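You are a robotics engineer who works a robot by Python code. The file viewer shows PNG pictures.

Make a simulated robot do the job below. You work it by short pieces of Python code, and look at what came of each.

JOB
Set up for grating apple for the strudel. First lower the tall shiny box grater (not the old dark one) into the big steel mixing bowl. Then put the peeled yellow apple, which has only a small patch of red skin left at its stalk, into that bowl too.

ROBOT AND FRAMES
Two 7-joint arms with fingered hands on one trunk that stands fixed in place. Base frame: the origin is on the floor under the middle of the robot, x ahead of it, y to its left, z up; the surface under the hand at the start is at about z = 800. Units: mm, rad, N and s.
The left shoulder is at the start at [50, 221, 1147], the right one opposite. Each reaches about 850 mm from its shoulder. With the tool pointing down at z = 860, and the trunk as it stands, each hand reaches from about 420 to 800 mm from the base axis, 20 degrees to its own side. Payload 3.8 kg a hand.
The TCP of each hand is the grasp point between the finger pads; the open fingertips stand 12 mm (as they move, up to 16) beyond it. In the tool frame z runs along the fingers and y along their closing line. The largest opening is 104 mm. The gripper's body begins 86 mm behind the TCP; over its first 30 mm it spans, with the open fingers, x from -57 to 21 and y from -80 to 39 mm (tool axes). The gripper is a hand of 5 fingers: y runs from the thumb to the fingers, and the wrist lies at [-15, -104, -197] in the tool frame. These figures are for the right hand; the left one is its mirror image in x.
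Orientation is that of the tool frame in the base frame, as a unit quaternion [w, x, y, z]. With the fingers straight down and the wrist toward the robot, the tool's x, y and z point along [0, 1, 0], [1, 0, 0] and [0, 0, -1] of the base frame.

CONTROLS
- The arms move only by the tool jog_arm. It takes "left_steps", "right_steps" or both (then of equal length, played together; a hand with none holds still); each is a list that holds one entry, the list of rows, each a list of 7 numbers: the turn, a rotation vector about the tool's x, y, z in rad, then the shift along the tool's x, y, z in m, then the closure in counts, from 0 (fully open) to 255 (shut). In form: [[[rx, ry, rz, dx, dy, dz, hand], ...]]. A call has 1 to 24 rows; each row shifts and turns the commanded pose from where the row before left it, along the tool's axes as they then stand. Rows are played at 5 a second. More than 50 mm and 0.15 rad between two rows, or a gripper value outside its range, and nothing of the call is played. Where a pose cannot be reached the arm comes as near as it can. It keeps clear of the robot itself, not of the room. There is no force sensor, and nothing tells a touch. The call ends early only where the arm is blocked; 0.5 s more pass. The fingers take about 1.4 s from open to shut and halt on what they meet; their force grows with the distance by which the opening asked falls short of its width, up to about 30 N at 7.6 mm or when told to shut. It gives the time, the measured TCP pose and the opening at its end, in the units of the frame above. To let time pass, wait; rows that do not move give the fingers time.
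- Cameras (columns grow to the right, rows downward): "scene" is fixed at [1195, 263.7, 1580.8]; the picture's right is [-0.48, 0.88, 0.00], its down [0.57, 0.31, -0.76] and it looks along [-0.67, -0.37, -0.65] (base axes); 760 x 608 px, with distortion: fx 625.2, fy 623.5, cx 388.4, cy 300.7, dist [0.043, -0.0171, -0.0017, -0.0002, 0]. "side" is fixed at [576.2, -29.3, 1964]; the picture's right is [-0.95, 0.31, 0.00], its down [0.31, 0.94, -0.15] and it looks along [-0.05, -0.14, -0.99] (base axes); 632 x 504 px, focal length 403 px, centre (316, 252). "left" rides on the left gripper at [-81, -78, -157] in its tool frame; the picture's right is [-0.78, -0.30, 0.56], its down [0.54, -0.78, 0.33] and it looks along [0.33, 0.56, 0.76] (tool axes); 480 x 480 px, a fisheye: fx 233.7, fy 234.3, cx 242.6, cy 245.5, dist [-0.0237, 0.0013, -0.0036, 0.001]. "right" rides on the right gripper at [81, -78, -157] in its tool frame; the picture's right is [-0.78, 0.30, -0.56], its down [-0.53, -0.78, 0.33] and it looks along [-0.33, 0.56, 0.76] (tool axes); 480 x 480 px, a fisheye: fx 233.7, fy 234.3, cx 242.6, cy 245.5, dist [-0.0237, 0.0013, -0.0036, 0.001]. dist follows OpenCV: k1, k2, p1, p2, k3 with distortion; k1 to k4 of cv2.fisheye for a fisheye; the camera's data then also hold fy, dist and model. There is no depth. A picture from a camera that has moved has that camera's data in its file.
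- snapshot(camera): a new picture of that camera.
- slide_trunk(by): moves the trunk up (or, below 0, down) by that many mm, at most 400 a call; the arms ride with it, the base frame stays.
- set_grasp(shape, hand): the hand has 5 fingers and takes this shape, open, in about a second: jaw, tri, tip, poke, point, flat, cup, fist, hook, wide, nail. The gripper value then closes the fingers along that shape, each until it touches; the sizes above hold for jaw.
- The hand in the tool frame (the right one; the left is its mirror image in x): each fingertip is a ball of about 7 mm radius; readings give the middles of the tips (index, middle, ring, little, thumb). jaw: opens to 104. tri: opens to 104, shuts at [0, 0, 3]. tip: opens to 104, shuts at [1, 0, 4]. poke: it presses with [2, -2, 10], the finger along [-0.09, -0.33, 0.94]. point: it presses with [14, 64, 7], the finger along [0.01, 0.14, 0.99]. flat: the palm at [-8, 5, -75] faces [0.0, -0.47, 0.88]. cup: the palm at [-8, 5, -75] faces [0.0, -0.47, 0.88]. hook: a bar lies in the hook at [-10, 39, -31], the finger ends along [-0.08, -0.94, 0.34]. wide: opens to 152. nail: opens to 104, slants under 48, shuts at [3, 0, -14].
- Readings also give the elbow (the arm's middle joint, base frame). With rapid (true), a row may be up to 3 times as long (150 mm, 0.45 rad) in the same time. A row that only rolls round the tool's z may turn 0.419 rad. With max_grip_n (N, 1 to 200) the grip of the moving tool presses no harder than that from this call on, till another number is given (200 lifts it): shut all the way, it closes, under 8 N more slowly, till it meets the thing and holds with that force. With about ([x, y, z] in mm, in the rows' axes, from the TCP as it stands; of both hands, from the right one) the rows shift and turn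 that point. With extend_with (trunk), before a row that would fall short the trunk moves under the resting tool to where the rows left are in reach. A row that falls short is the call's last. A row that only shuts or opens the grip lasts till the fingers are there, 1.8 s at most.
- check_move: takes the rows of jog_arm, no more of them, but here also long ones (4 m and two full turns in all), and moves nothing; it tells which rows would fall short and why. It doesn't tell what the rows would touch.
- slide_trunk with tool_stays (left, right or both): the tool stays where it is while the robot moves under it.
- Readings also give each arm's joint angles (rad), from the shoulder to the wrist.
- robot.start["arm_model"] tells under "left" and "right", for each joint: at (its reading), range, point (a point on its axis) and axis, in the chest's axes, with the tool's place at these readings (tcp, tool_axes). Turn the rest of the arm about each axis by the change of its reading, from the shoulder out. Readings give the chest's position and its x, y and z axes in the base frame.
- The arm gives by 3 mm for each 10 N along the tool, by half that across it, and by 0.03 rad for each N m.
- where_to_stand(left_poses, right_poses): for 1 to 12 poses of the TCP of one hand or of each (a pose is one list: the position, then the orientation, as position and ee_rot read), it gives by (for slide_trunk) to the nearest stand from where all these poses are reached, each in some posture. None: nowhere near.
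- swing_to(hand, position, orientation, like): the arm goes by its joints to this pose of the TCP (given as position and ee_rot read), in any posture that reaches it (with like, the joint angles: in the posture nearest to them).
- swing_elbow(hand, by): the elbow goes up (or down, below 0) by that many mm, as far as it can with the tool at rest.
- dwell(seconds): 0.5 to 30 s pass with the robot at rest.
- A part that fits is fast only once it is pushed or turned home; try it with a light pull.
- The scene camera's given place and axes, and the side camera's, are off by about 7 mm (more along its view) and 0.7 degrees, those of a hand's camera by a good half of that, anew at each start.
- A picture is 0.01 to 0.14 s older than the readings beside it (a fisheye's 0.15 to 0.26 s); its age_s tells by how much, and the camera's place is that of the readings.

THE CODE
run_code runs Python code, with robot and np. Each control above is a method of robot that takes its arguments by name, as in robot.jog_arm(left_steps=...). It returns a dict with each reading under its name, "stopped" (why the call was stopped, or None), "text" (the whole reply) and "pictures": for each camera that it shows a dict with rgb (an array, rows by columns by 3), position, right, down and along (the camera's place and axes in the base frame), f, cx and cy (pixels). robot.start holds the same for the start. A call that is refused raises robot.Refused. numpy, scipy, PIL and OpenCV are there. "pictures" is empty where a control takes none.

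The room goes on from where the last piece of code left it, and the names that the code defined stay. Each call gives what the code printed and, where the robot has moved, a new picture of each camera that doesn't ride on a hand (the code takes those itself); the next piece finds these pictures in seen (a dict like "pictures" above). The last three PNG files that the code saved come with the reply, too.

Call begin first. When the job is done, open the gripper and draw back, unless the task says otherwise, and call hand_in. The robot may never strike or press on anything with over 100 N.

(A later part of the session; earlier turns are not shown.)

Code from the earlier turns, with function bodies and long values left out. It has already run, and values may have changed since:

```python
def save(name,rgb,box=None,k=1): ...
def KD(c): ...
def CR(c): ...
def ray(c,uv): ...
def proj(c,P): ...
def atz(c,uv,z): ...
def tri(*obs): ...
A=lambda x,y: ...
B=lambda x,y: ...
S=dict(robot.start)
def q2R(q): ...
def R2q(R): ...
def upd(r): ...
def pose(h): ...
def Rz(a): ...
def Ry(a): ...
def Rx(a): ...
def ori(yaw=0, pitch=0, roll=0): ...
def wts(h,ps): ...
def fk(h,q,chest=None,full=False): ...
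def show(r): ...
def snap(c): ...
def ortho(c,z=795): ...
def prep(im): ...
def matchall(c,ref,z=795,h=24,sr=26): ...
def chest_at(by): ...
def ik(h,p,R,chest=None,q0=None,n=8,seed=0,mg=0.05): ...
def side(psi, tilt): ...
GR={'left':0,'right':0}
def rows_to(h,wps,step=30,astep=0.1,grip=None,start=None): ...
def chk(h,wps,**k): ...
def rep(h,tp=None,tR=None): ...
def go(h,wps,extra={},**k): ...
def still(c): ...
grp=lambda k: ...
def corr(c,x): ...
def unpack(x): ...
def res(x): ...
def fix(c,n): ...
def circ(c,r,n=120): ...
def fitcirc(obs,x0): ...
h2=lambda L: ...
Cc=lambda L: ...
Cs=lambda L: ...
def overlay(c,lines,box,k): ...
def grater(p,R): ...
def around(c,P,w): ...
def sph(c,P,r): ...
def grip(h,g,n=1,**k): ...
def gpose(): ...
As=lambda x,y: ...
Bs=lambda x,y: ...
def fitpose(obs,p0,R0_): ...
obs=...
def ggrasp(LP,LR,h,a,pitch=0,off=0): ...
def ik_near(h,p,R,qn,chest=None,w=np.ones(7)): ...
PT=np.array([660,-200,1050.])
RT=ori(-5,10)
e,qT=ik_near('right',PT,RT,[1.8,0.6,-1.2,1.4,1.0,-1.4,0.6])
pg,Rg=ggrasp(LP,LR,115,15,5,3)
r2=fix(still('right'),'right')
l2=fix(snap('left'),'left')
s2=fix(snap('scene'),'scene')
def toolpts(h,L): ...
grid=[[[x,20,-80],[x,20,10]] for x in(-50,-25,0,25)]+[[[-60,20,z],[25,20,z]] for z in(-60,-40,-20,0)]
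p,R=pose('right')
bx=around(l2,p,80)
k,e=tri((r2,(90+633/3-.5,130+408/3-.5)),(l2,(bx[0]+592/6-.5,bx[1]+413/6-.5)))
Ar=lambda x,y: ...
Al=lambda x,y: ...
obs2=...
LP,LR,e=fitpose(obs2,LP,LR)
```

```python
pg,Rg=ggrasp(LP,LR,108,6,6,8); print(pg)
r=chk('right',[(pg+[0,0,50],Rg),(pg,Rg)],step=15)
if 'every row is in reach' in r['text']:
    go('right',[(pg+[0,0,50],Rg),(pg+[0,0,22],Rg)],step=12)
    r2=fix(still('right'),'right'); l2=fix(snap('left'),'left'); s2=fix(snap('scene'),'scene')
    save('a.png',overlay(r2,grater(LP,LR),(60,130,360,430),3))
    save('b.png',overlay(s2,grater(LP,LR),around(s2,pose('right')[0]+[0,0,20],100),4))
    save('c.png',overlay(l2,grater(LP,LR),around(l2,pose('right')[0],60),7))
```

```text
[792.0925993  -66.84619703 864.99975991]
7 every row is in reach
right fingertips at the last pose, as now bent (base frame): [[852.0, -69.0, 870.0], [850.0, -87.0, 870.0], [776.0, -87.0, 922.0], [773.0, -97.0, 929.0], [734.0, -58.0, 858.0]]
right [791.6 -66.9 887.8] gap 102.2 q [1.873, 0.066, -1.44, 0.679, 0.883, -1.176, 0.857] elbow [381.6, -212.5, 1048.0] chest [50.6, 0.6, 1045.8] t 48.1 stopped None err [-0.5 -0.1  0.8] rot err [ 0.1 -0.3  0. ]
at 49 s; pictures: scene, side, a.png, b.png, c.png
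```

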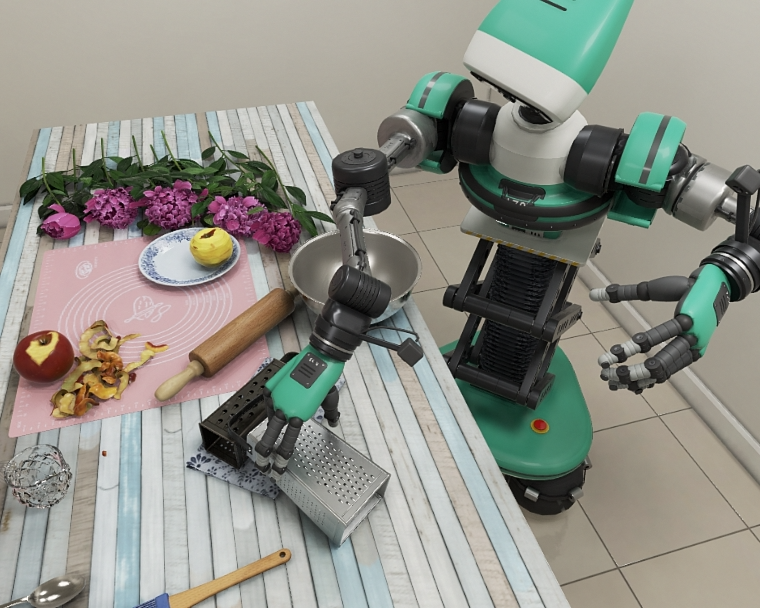

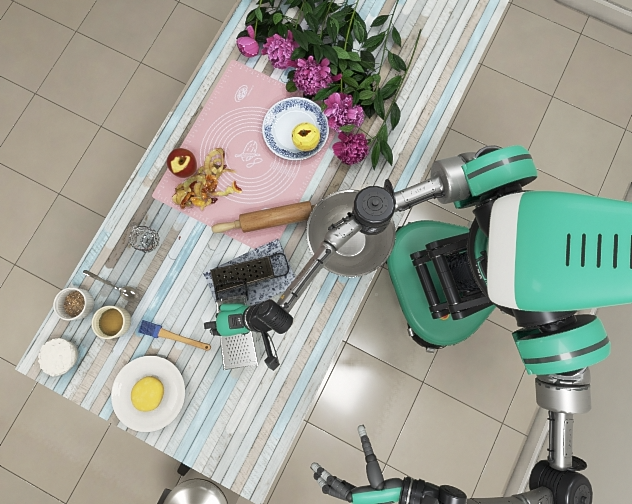

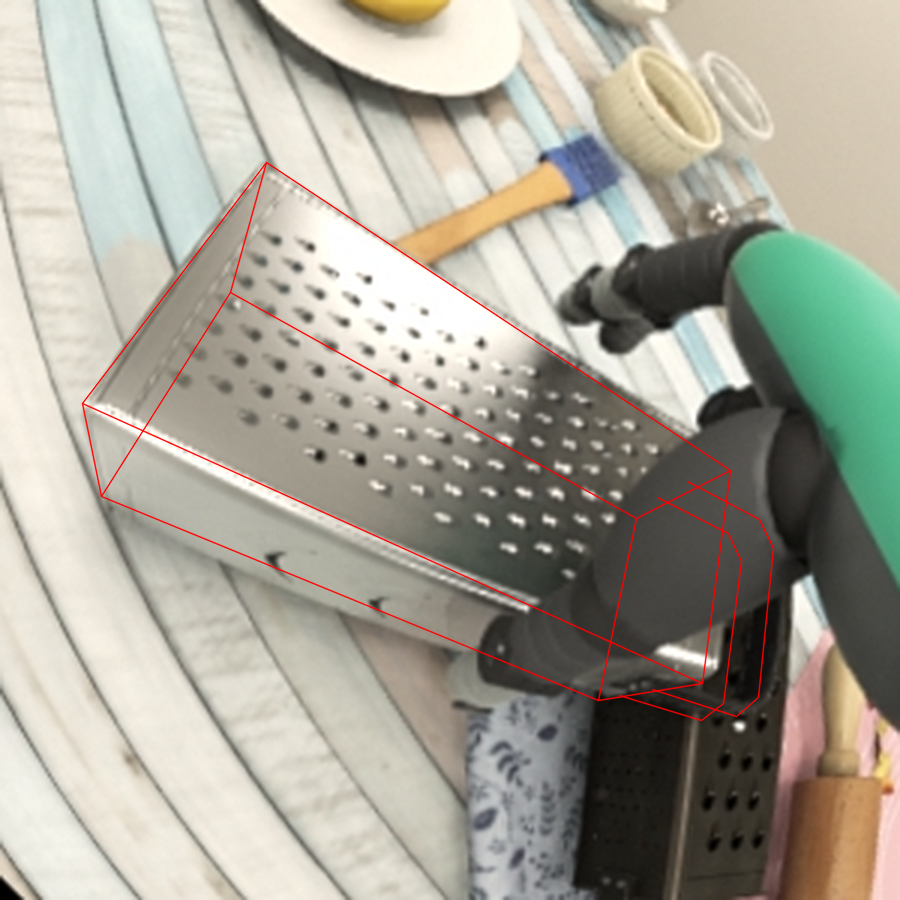

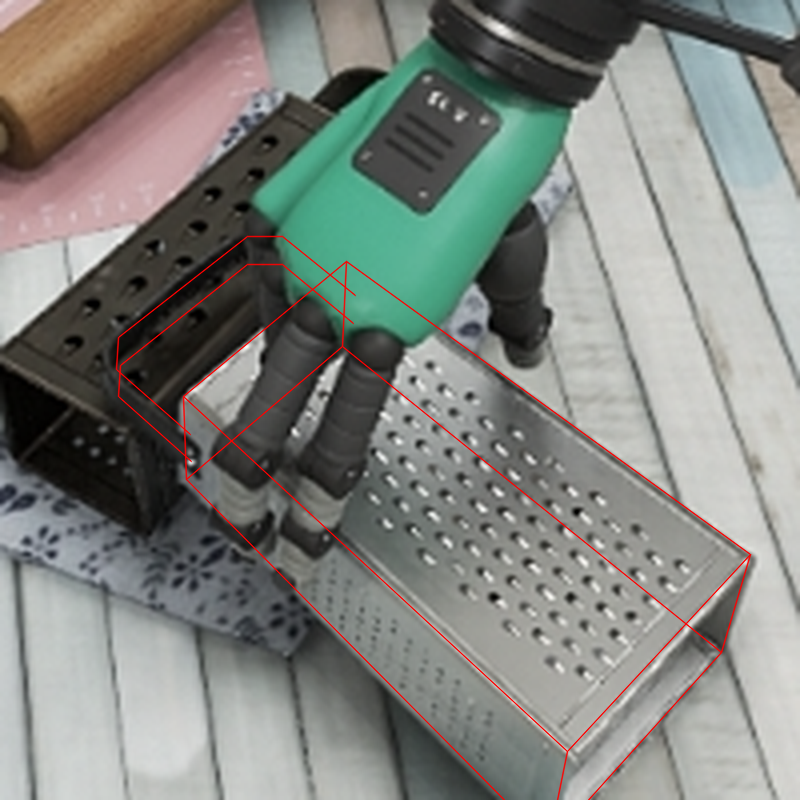

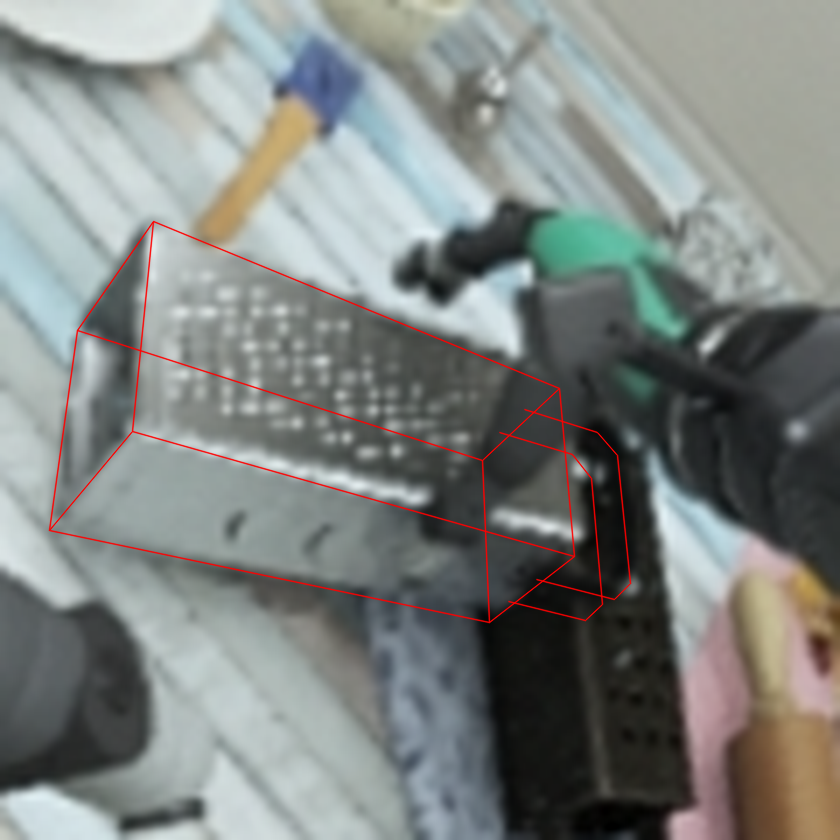

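```python
pg,Rg=ggrasp(LP,LR,108,12,2,12); pg=pg+[1,0,0]; print(pg)
r=chk('right',[(pg+[0,0,18],Rg),(pg,Rg),(pg+[-3,0,30],Rg)],step=10)
def look(LP_,LR_,h='right'):
    r2=fix(still('right'),'right'); l2=fix(snap('left'),'left'); s2=fix(snap('scene'),'scene'); G=grater(LP_,LR_)
    save('a.png',overlay(r2,G,(60,130,360,430),3))
    save('b.png',overlay(s2,G,around(s2,pose(h)[0]+[0,0,10],100),4))
    save('c.png',overlay(l2,G,around(l2,pose(h)[0],60),7)); return r2,l2,s2
if 'every row is in reach' in r['text']:
    go('right',[(pg+[0,0,18],Rg),(pg,Rg)],step=8)
    grip('right',30,2)
    _=look(LP,LR)
```

```text
[793.19355932 -66.18595311 868.94360132]
8 every row is in reach
right fingertips at the last pose, as now bent (base frame): [[850.0, -69.0, 900.0], [848.0, -87.0, 898.0], [778.0, -92.0, 954.0], [775.0, -103.0, 960.0], [733.0, -56.0, 896.0]]
right [794.8 -67.8 869. ] gap 102.2 q [1.838, 0.056, -1.365, 0.586, 0.956, -1.133, 0.791] elbow [380.1, -208.1, 1037.9] chest [50.9, 0.6, 1045.7] t 49.9 stopped None err [ 1.6 -1.6  0.1] rot err [-0.1  0.3  0.1]
right [795.3 -68.1 870. ] gap 90.8 q [1.838, 0.059, -1.367, 0.592, 0.951, -1.129, 0.796] elbow [383.5, -208.0, 1034.5] chest [50.6, 0.6, 1045.8] t 51.2 stopped None
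[[8.8, 55.6, 3.9], [-8.6, 47.2, 4.9], [-25.1, -6.6, -60.4], [-36.2, -8.6, -66.0], [-0.1, -51.2, 3.9]]
at 52 s; pictures: scene, side, a.png, b.png, c.png
```

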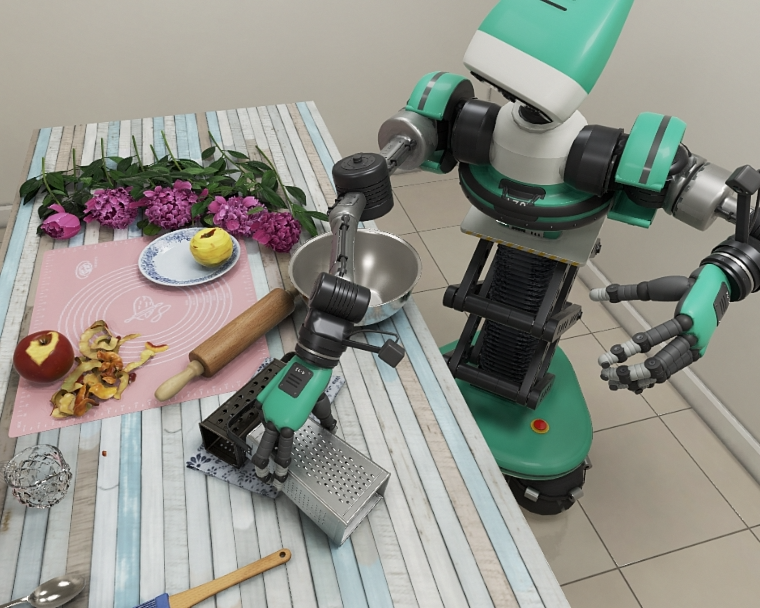

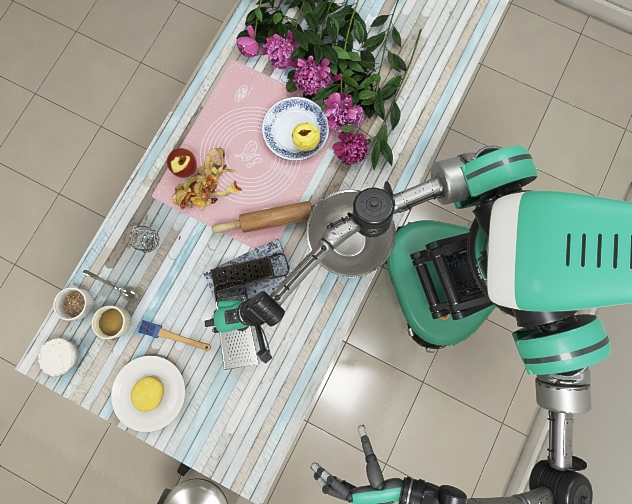

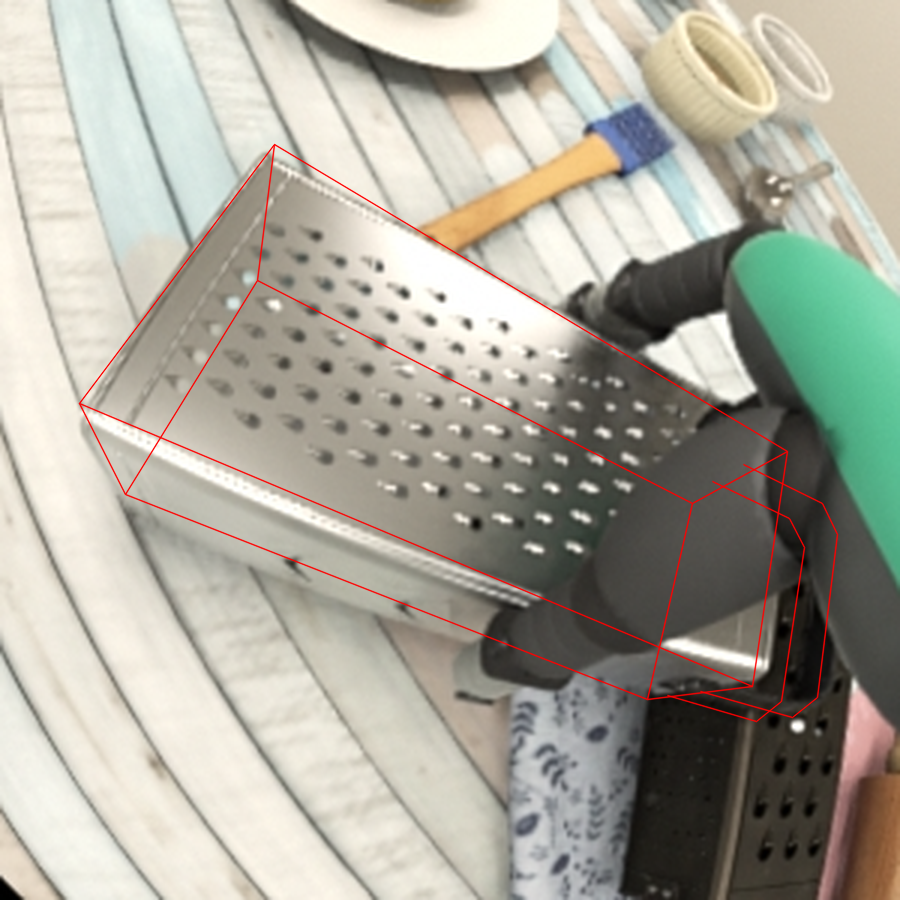

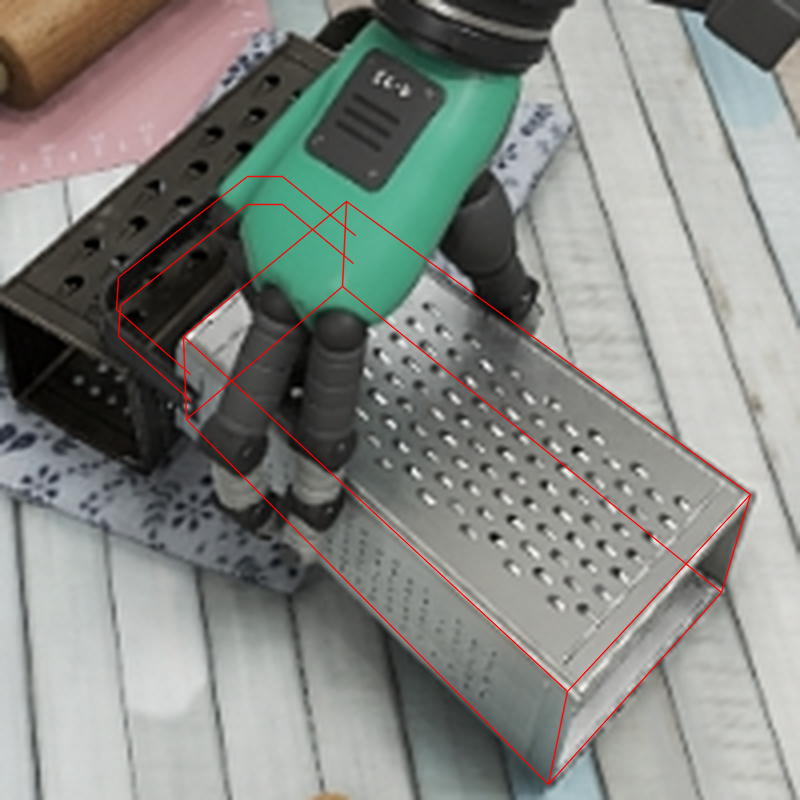

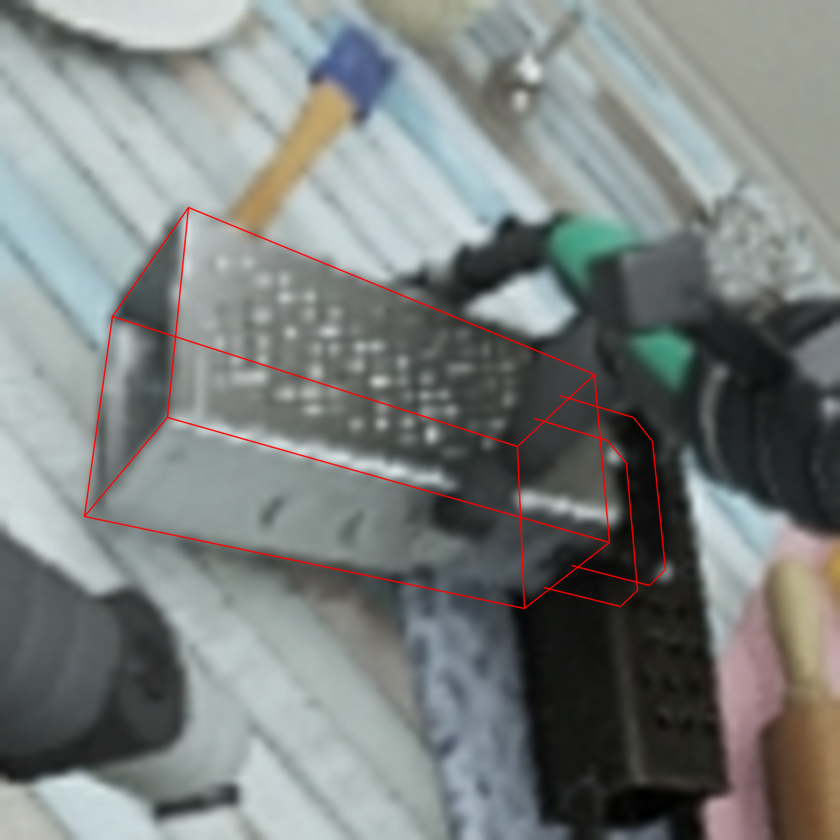

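```python
print(S['right_fingertips'],S['right_finger_gap'])
grip('right',52,2); grip('right',68,2); grip('right',255,1)
for i in range(3):
    upd(robot.dwell(seconds=1)); print(S['right_finger_gap'],S['right_fingertips'])
_=look(LP,LR)
```

```text
[[8.7, 53.7, 3.8], [-9.5, 52.2, 4.2], [-24.7, -6.5, -62.8], [-36.4, -6.3, -68.9], [-0.2, -57.5, 2.2]] 97.4
right [794.2 -67.5 869.7] gap 88.3 q [1.84, 0.056, -1.365, 0.586, 0.956, -1.134, 0.789] elbow [383.9, -209.4, 1039.2] chest [50.4, 0.7, 1045.8] t 52.7 stopped None
[[7.7, 49.2, 5.1], [-9.1, 47.0, 4.4], [-24.5, -3.4, -64.6], [-37.0, -5.2, -69.7], [0.2, -48.0, 4.0]]
right [794.1 -67.5 869.8] gap 88.9 q [1.84, 0.054, -1.365, 0.585, 0.956, -1.134, 0.789] elbow [383.9, -209.4, 1039.2] chest [50.4, 0.7, 1045.8] t 53.3 stopped None
[[8.7, 49.7, 5.1], [-9.1, 47.0, 4.4], [-24.5, -3.4, -64.6], [-37.0, -5.2, -69.7], [0.2, -48.0, 4.0]]
right [794.1 -67.5 869.8] gap 88.9 q [1.84, 0.054, -1.365, 0.585, 0.956, -1.134, 0.789] elbow [383.9, -209.4, 1039.2] chest [50.4, 0.7, 1045.8] t 53.7 stopped None
[[8.7, 49.7, 5.1], [-9.1, 47.0, 4.4], [-24.5, -3.4, -64.6], [-37.1, -4.6, -71.5], [0.2, -48.0, 4.0]]
88.9 [[8.7, 49.7, 5.1], [-9.1, 47.0, 4.4], [-24.5, -3.4, -64.6], [-37.1, -4.6, -71.5], [0.2, -48.0, 4.0]]
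88.9 [[8.7, 49.7, 5.1], [-9.1, 47.0, 4.4], [-24.5, -3.4, -64.6], [-37.1, -4.6, -71.5], [0.2, -48.0, 4.0]]
89.0 [[8.7, 49.7, 5.1], [-9.2, 48.4, 4.7], [-24.5, -3.4, -64.6], [-37.1, -4.6, -71.5], [0.2, -48.0, 4.0]]
at 57 s; pictures: scene, side, a.png, b.png, c.png
```

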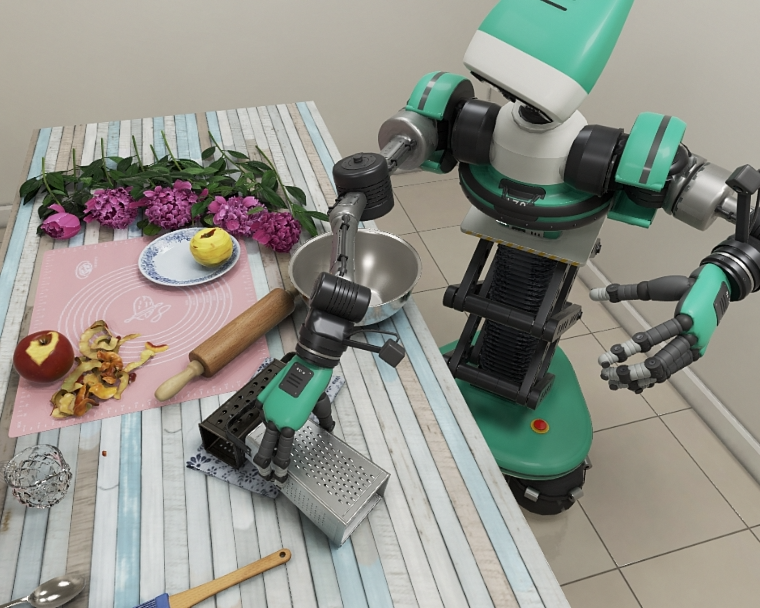

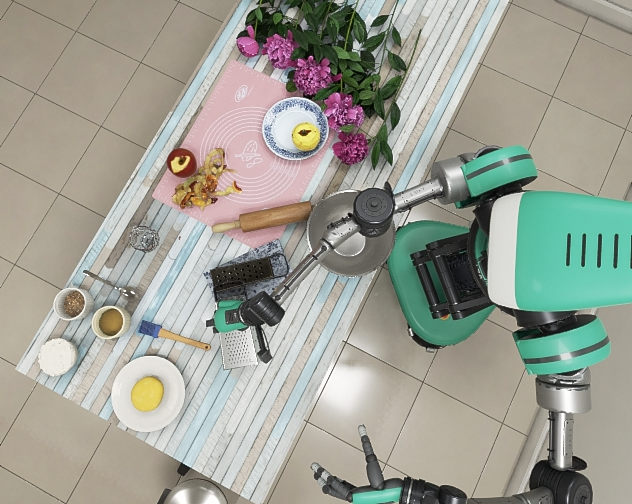

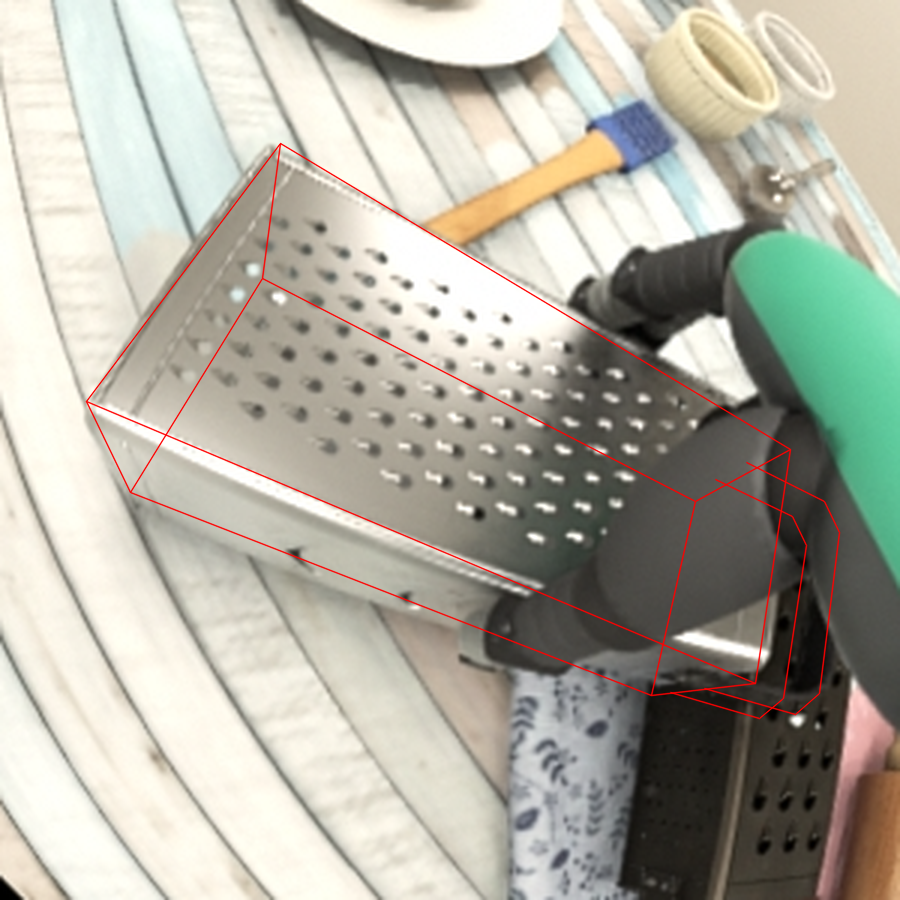

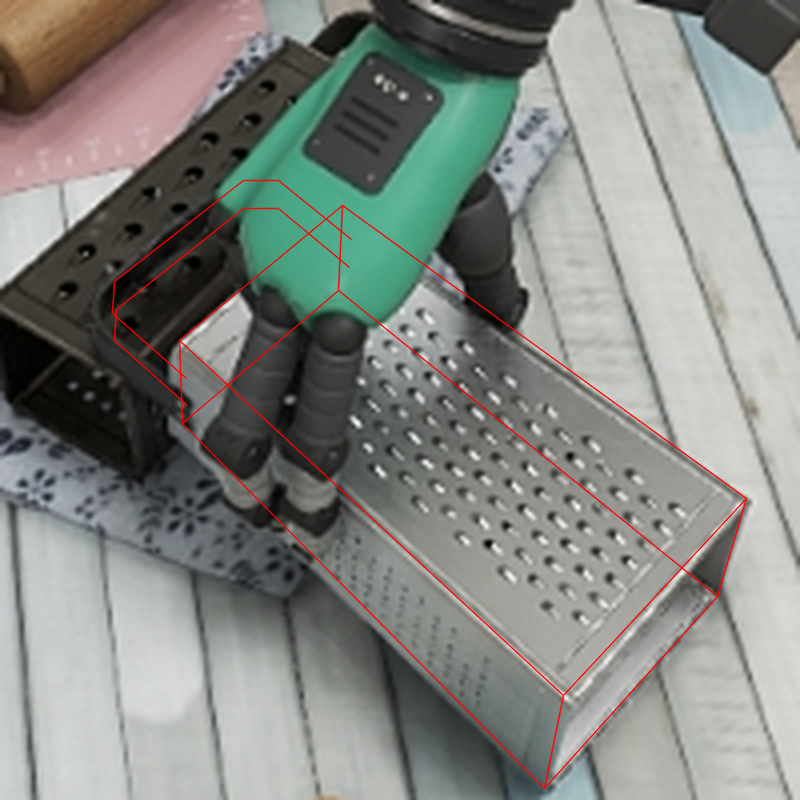

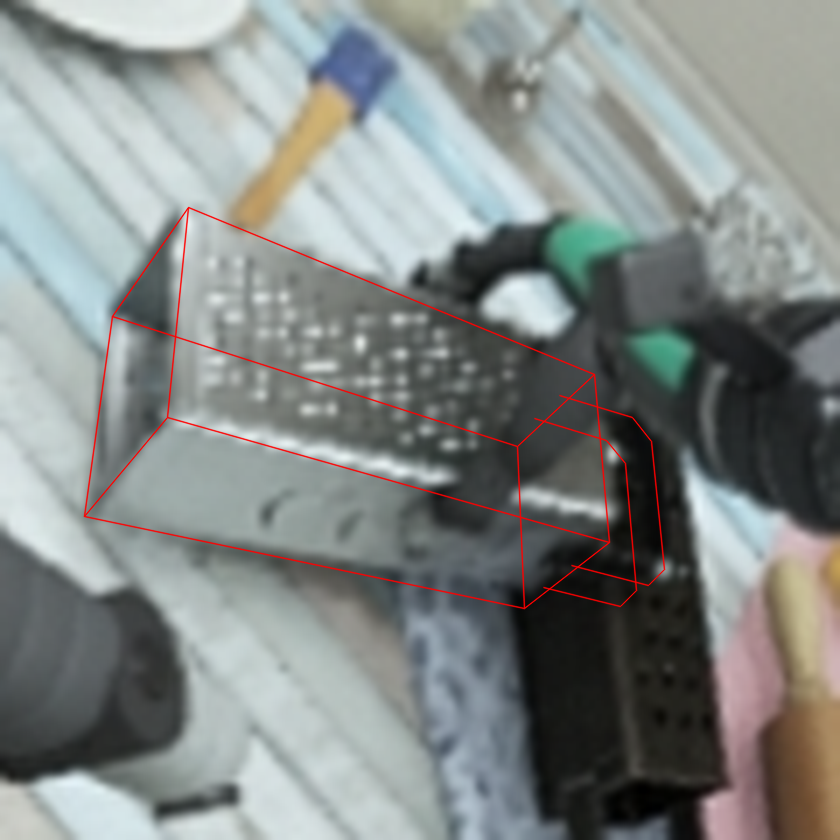

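```python
p,R=pose('right'); g_p=R.T@(LP+[2,0,0]-p); g_R=R.T@LR; GH='right'
def gpose():
    p,R=pose(GH); return p+R@g_p,R@g_R
rA=_[0]
go('right',[(p+[0,0,15],R)],step=5)
ims=[rA['rgb']]
for i in range(3):
    upd(robot.dwell(seconds=2)); x=snap('right'); ims.append(x['rgb']); print(S['right_finger_gap'],S['right_fingertips'])
_=look(*gpose())
save('c.png',np.vstack([np.hstack([im[150:400,70:340] for im in ims[:2]]),np.hstack([im[150:400,70:340] for im in ims[2:]])]),None,2.2)
```

```text
right [793.9 -66.8 884.6] gap 89.0 q [1.861, 0.051, -1.353, 0.586, 0.96, -1.159, 0.78] elbow [382.5, -207.2, 1042.9] chest [52.6, 0.6, 1044.4] t 58.3 stopped None err [-0.2  0.6 -0.3] rot err [-0.  -0.2 -0.1]
89.0 [[9.7, 49.0, 4.8], [-9.2, 48.4, 4.7], [-24.5, -3.4, -64.6], [-37.1, -4.6, -71.5], [0.2, -47.8, 4.4]]
88.7 [[9.7, 49.0, 4.8], [-9.2, 48.4, 4.7], [-24.5, -3.4, -64.6], [-37.1, -4.6, -71.5], [0.2, -47.8, 4.4]]
88.7 [[9.7, 49.0, 4.8], [-9.2, 48.4, 4.7], [-24.5, -3.4, -64.6], [-37.1, -4.6, -71.5], [0.2, -47.8, 4.4]]
at 65 s; pictures: scene, side, a.png, b.png, c.png
```

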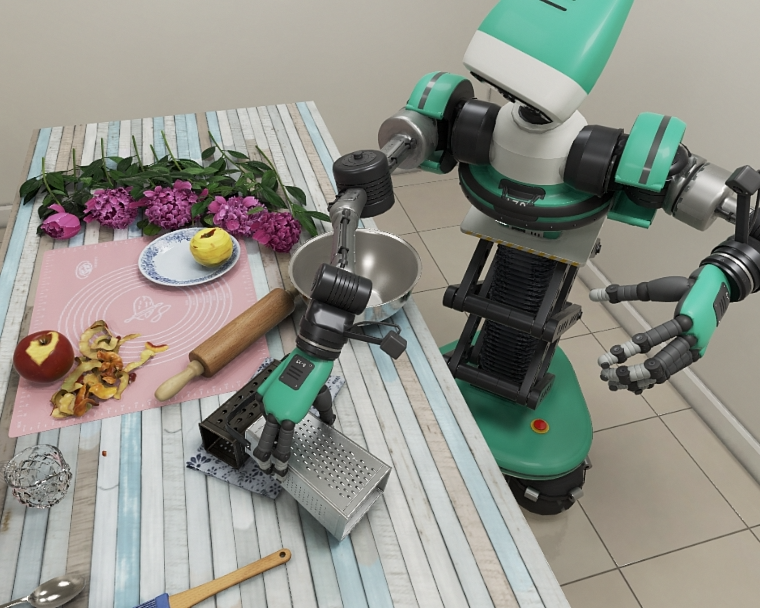

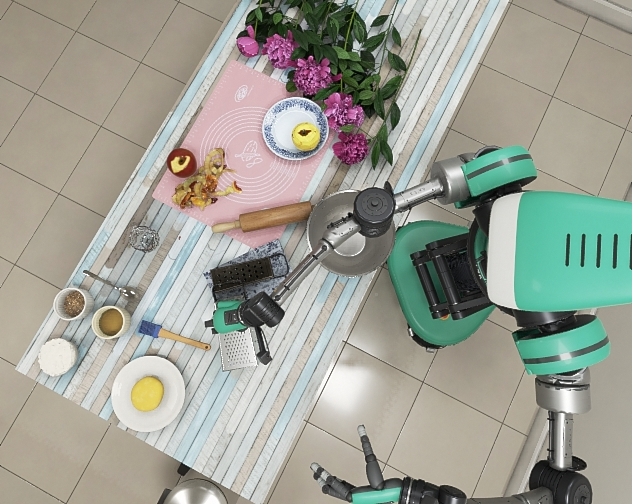

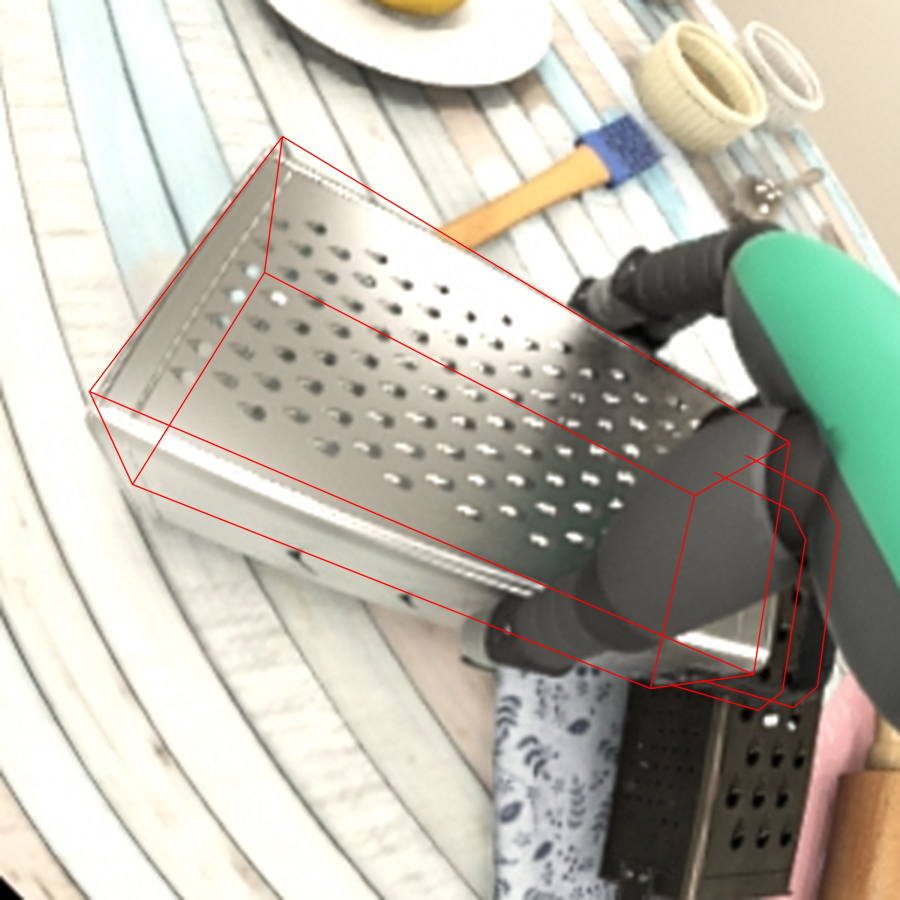

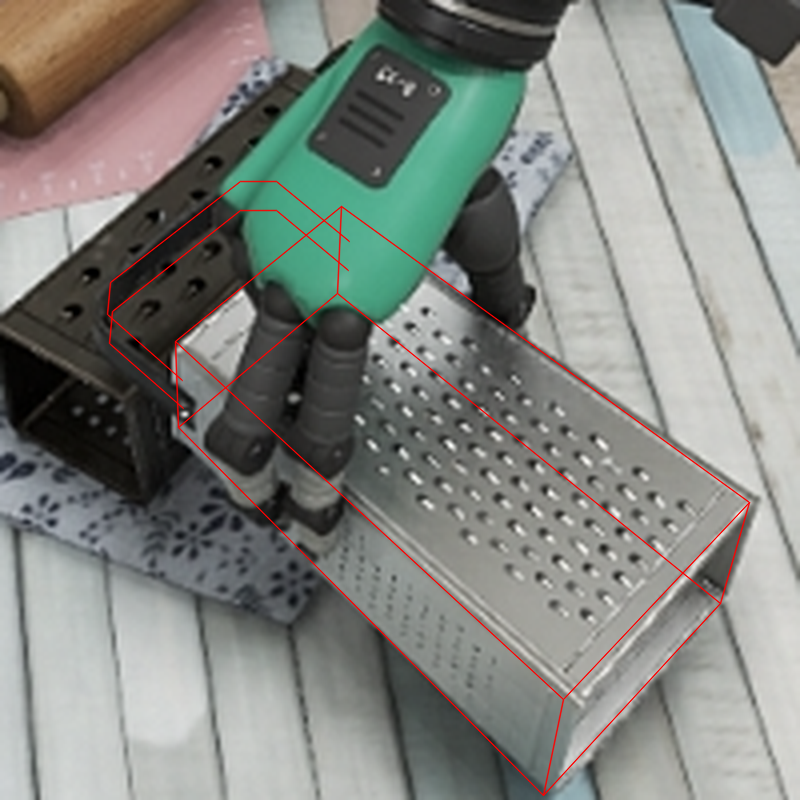

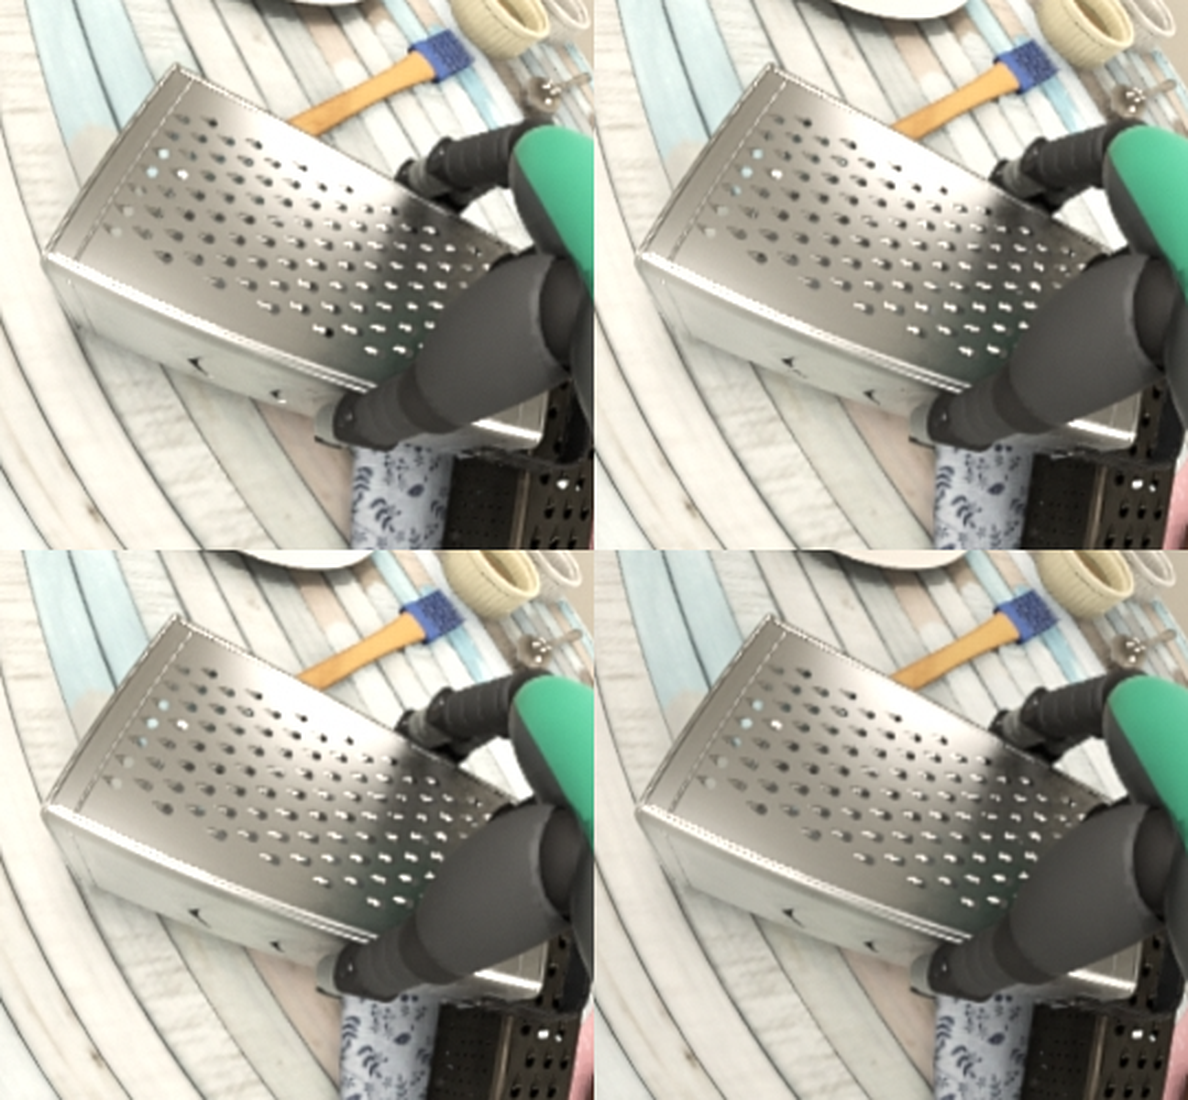

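```python
g_p=g_p-pose('right')[1].T@np.array([2,0,0.])
def hand_for(P,R):
    Rh=R@g_R.T; return P-Rh@g_p,Rh
def lying(c,head,tilt,h=108):
    R=Rz(head+90)@Rx(90-tilt); return np.array(c,float)-R@[0,0,h],R
print(gpose()[0]+gpose()[1]@[0,0,108])
p,R=pose('right')
W=[(p+[-22,45,0],R),hand_for(*lying((714,7,858),-112,3))]
r=chk('right',W+[hand_for(*lying((714,7,833),-112,-2.4))],step=12,astep=0.04)
if 'every row is in reach' in r['text']:
    go('right',W[:1],step=10)
    print(S['right_fingertips'])
    go('right',W[1:],step=10,astep=0.04)
    print(S['right_fingertips'])
    _=look(*gpose())
```

```text
[791.82550761 -67.66891179 871.51168815]
14 every row is in reach
right fingertips at the last pose, as now bent (base frame): [[765.0, -5.0, 846.0], [758.0, -21.0, 841.0], [696.0, -30.0, 903.0], [690.0, -42.0, 906.0], [672.0, 24.0, 841.0]]
right [771.8 -22.  883.1] gap 90.3 q [1.85, 0.033, -1.361, 0.705, 0.911, -1.223, 0.909] elbow [381.7, -201.6, 1037.6] chest [52.5, 0.7, 1044.4] t 66.8 stopped None err [-0.2 -0.1 -1.2] rot err [0. 0. 0.]
[[7.8, 49.5, 4.9], [-9.0, 47.1, 6.6], [-24.5, -3.4, -64.6], [-37.1, -4.6, -71.5], [0.2, -47.8, 4.4]]
right [717.2   6.  873. ] gap 90.4 q [1.82, 0.178, -1.417, 1.136, 0.846, -1.395, 1.408] elbow [383.3, -245.6, 1025.1] chest [52.0, 1.0, 1041.9] t 68.7 stopped None err [1.4 0.1 2.2] rot err [ 0.4 -0.1 -0.2]
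[[7.8, 49.5, 4.9], [-9.0, 47.1, 6.6], [-24.5, -3.4, -64.6], [-37.1, -4.6, -71.5], [0.2, -47.8, 4.4]]
at 69 s; pictures: scene, side, a.png, b.png, c.png
```

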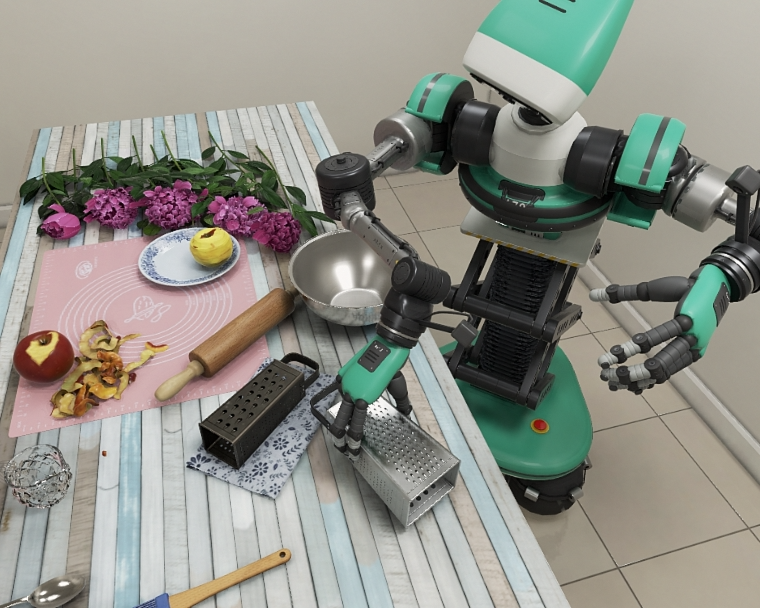

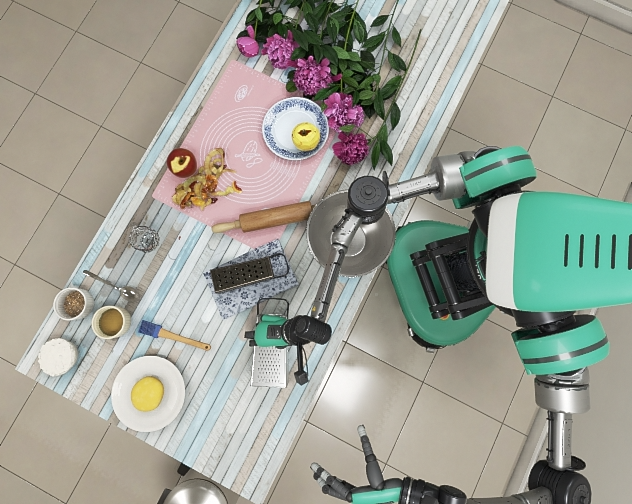

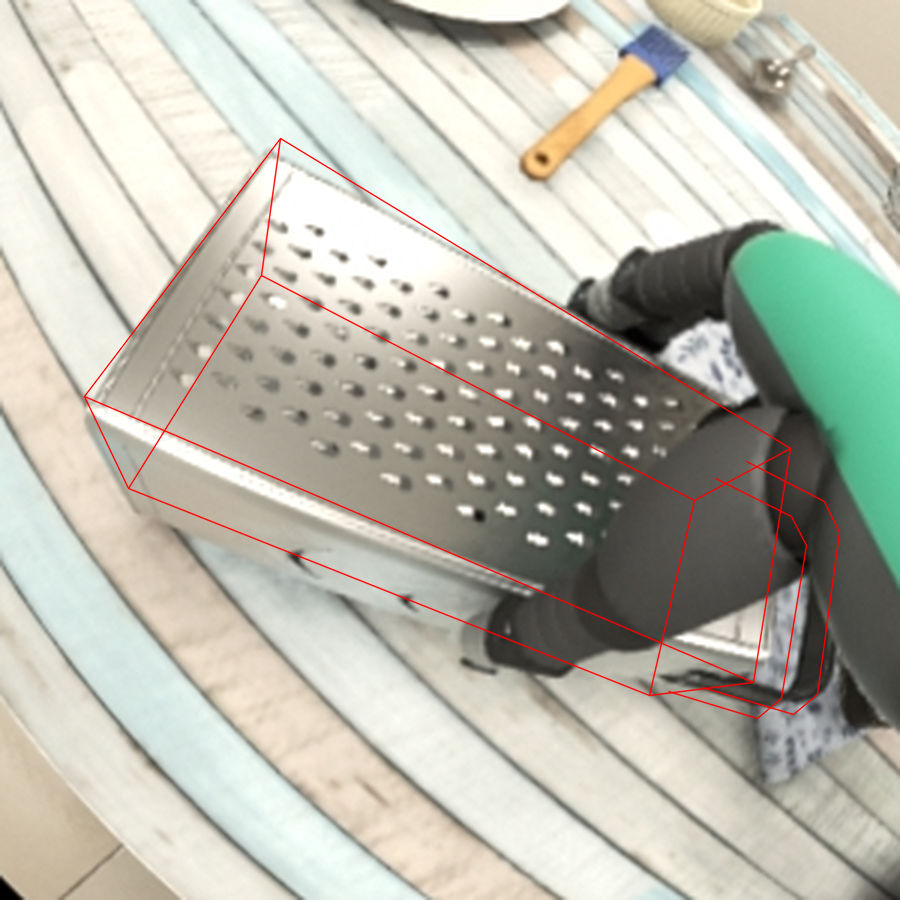

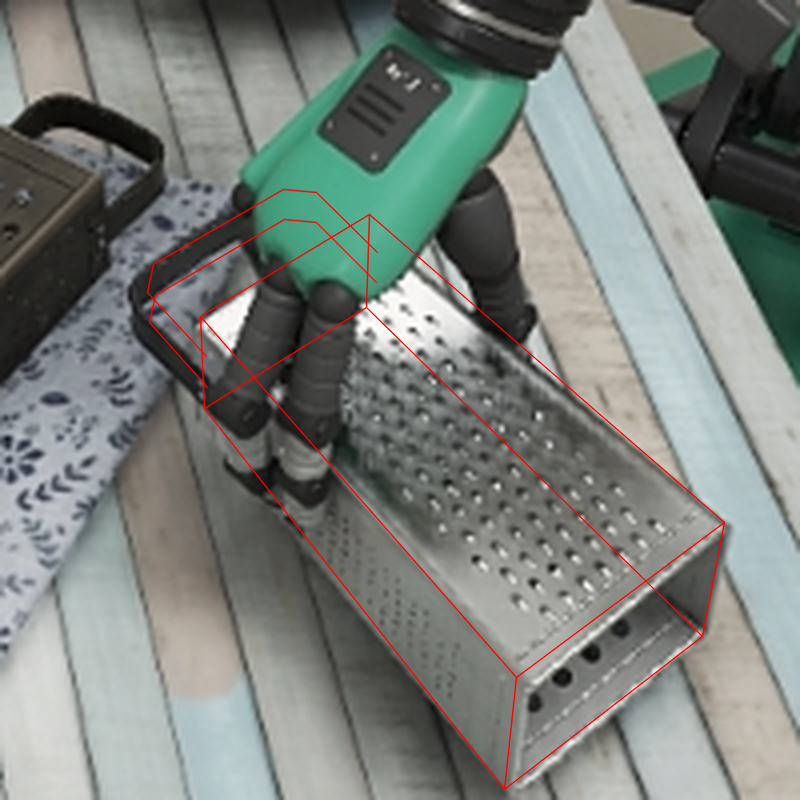

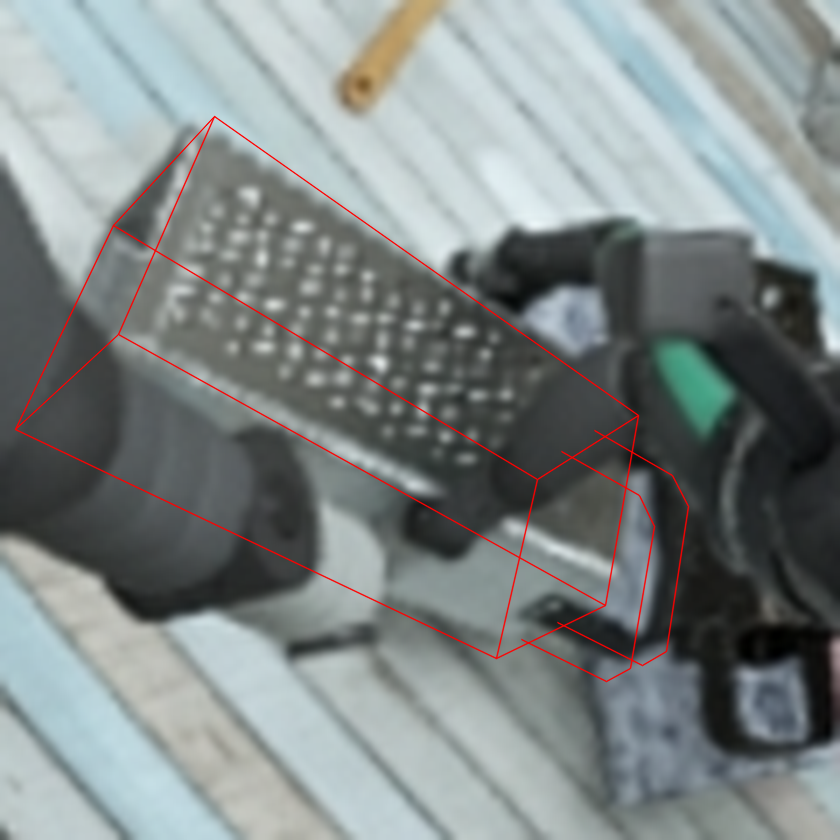

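```python
go('right',[hand_for(*lying((714,7,840),-112,-2.4)),hand_for(*lying((714,7,832.5),-112,-2.4))],step=5,astep=0.03)
LP,LR=gpose(); print(LP)
GR['right']=60; grip('right',0,5)
upd(robot.dwell(seconds=0.5)); print(S['right_fingertips'])
p,R=pose('right')
go('right',[(p+[0,0,40],R),(p+[-10,-20,110],R)],step=15)
r2=fix(still('right'),'right'); l2=fix(snap('left'),'left'); s2=fix(snap('scene'),'scene')
G=grater(LP,LR); save('a.png',overlay(r2,G,(60,130,360,430),3)); save('b.png',overlay(s2,G,around(s2,LP+LR@[0,0,100],100),4))
```

```text
right [714.9   4.4 846.9] gap 90.4 q [1.768, 0.25, -1.438, 1.232, 0.817, -1.307, 1.503] elbow [382.1, -263.8, 1010.1] chest [51.8, 0.8, 1042.0] t 70.8 stopped None err [-0.5 -0.4  1.7] rot err [-0.3  0.1 -0.1]
[754.07401896 106.55802475 838.11735815]
right [714.7   4.3 846.7] gap 97.2 q [1.766, 0.25, -1.436, 1.23, 0.819, -1.307, 1.499] elbow [382.1, -263.8, 1010.1] chest [51.7, 0.9, 1042.0] t 81.5 stopped None
[[9.4, 59.1, 3.4], [-8.8, 58.8, 3.8], [-25.5, -6.6, -54.6], [-36.6, -9.0, -62.2], [0.7, -58.4, 0.7]]
[[9.4, 59.1, 3.4], [-8.8, 58.8, 3.8], [-25.5, -6.6, -54.6], [-36.6, -9.0, -62.2], [0.7, -58.4, 0.7]]
right [706.7 -16.1 956.2] gap 97.2 q [1.923, 0.284, -1.332, 1.25, 0.937, -1.459, 1.388] elbow [377.5, -277.5, 1058.1] chest [53.7, 0.7, 1042.3] t 84.9 stopped None err [ 2.  -0.3 -0.5] rot err [0.1 0.1 0. ]
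at 87 s; pictures: scene, side, a.png, b.png
```

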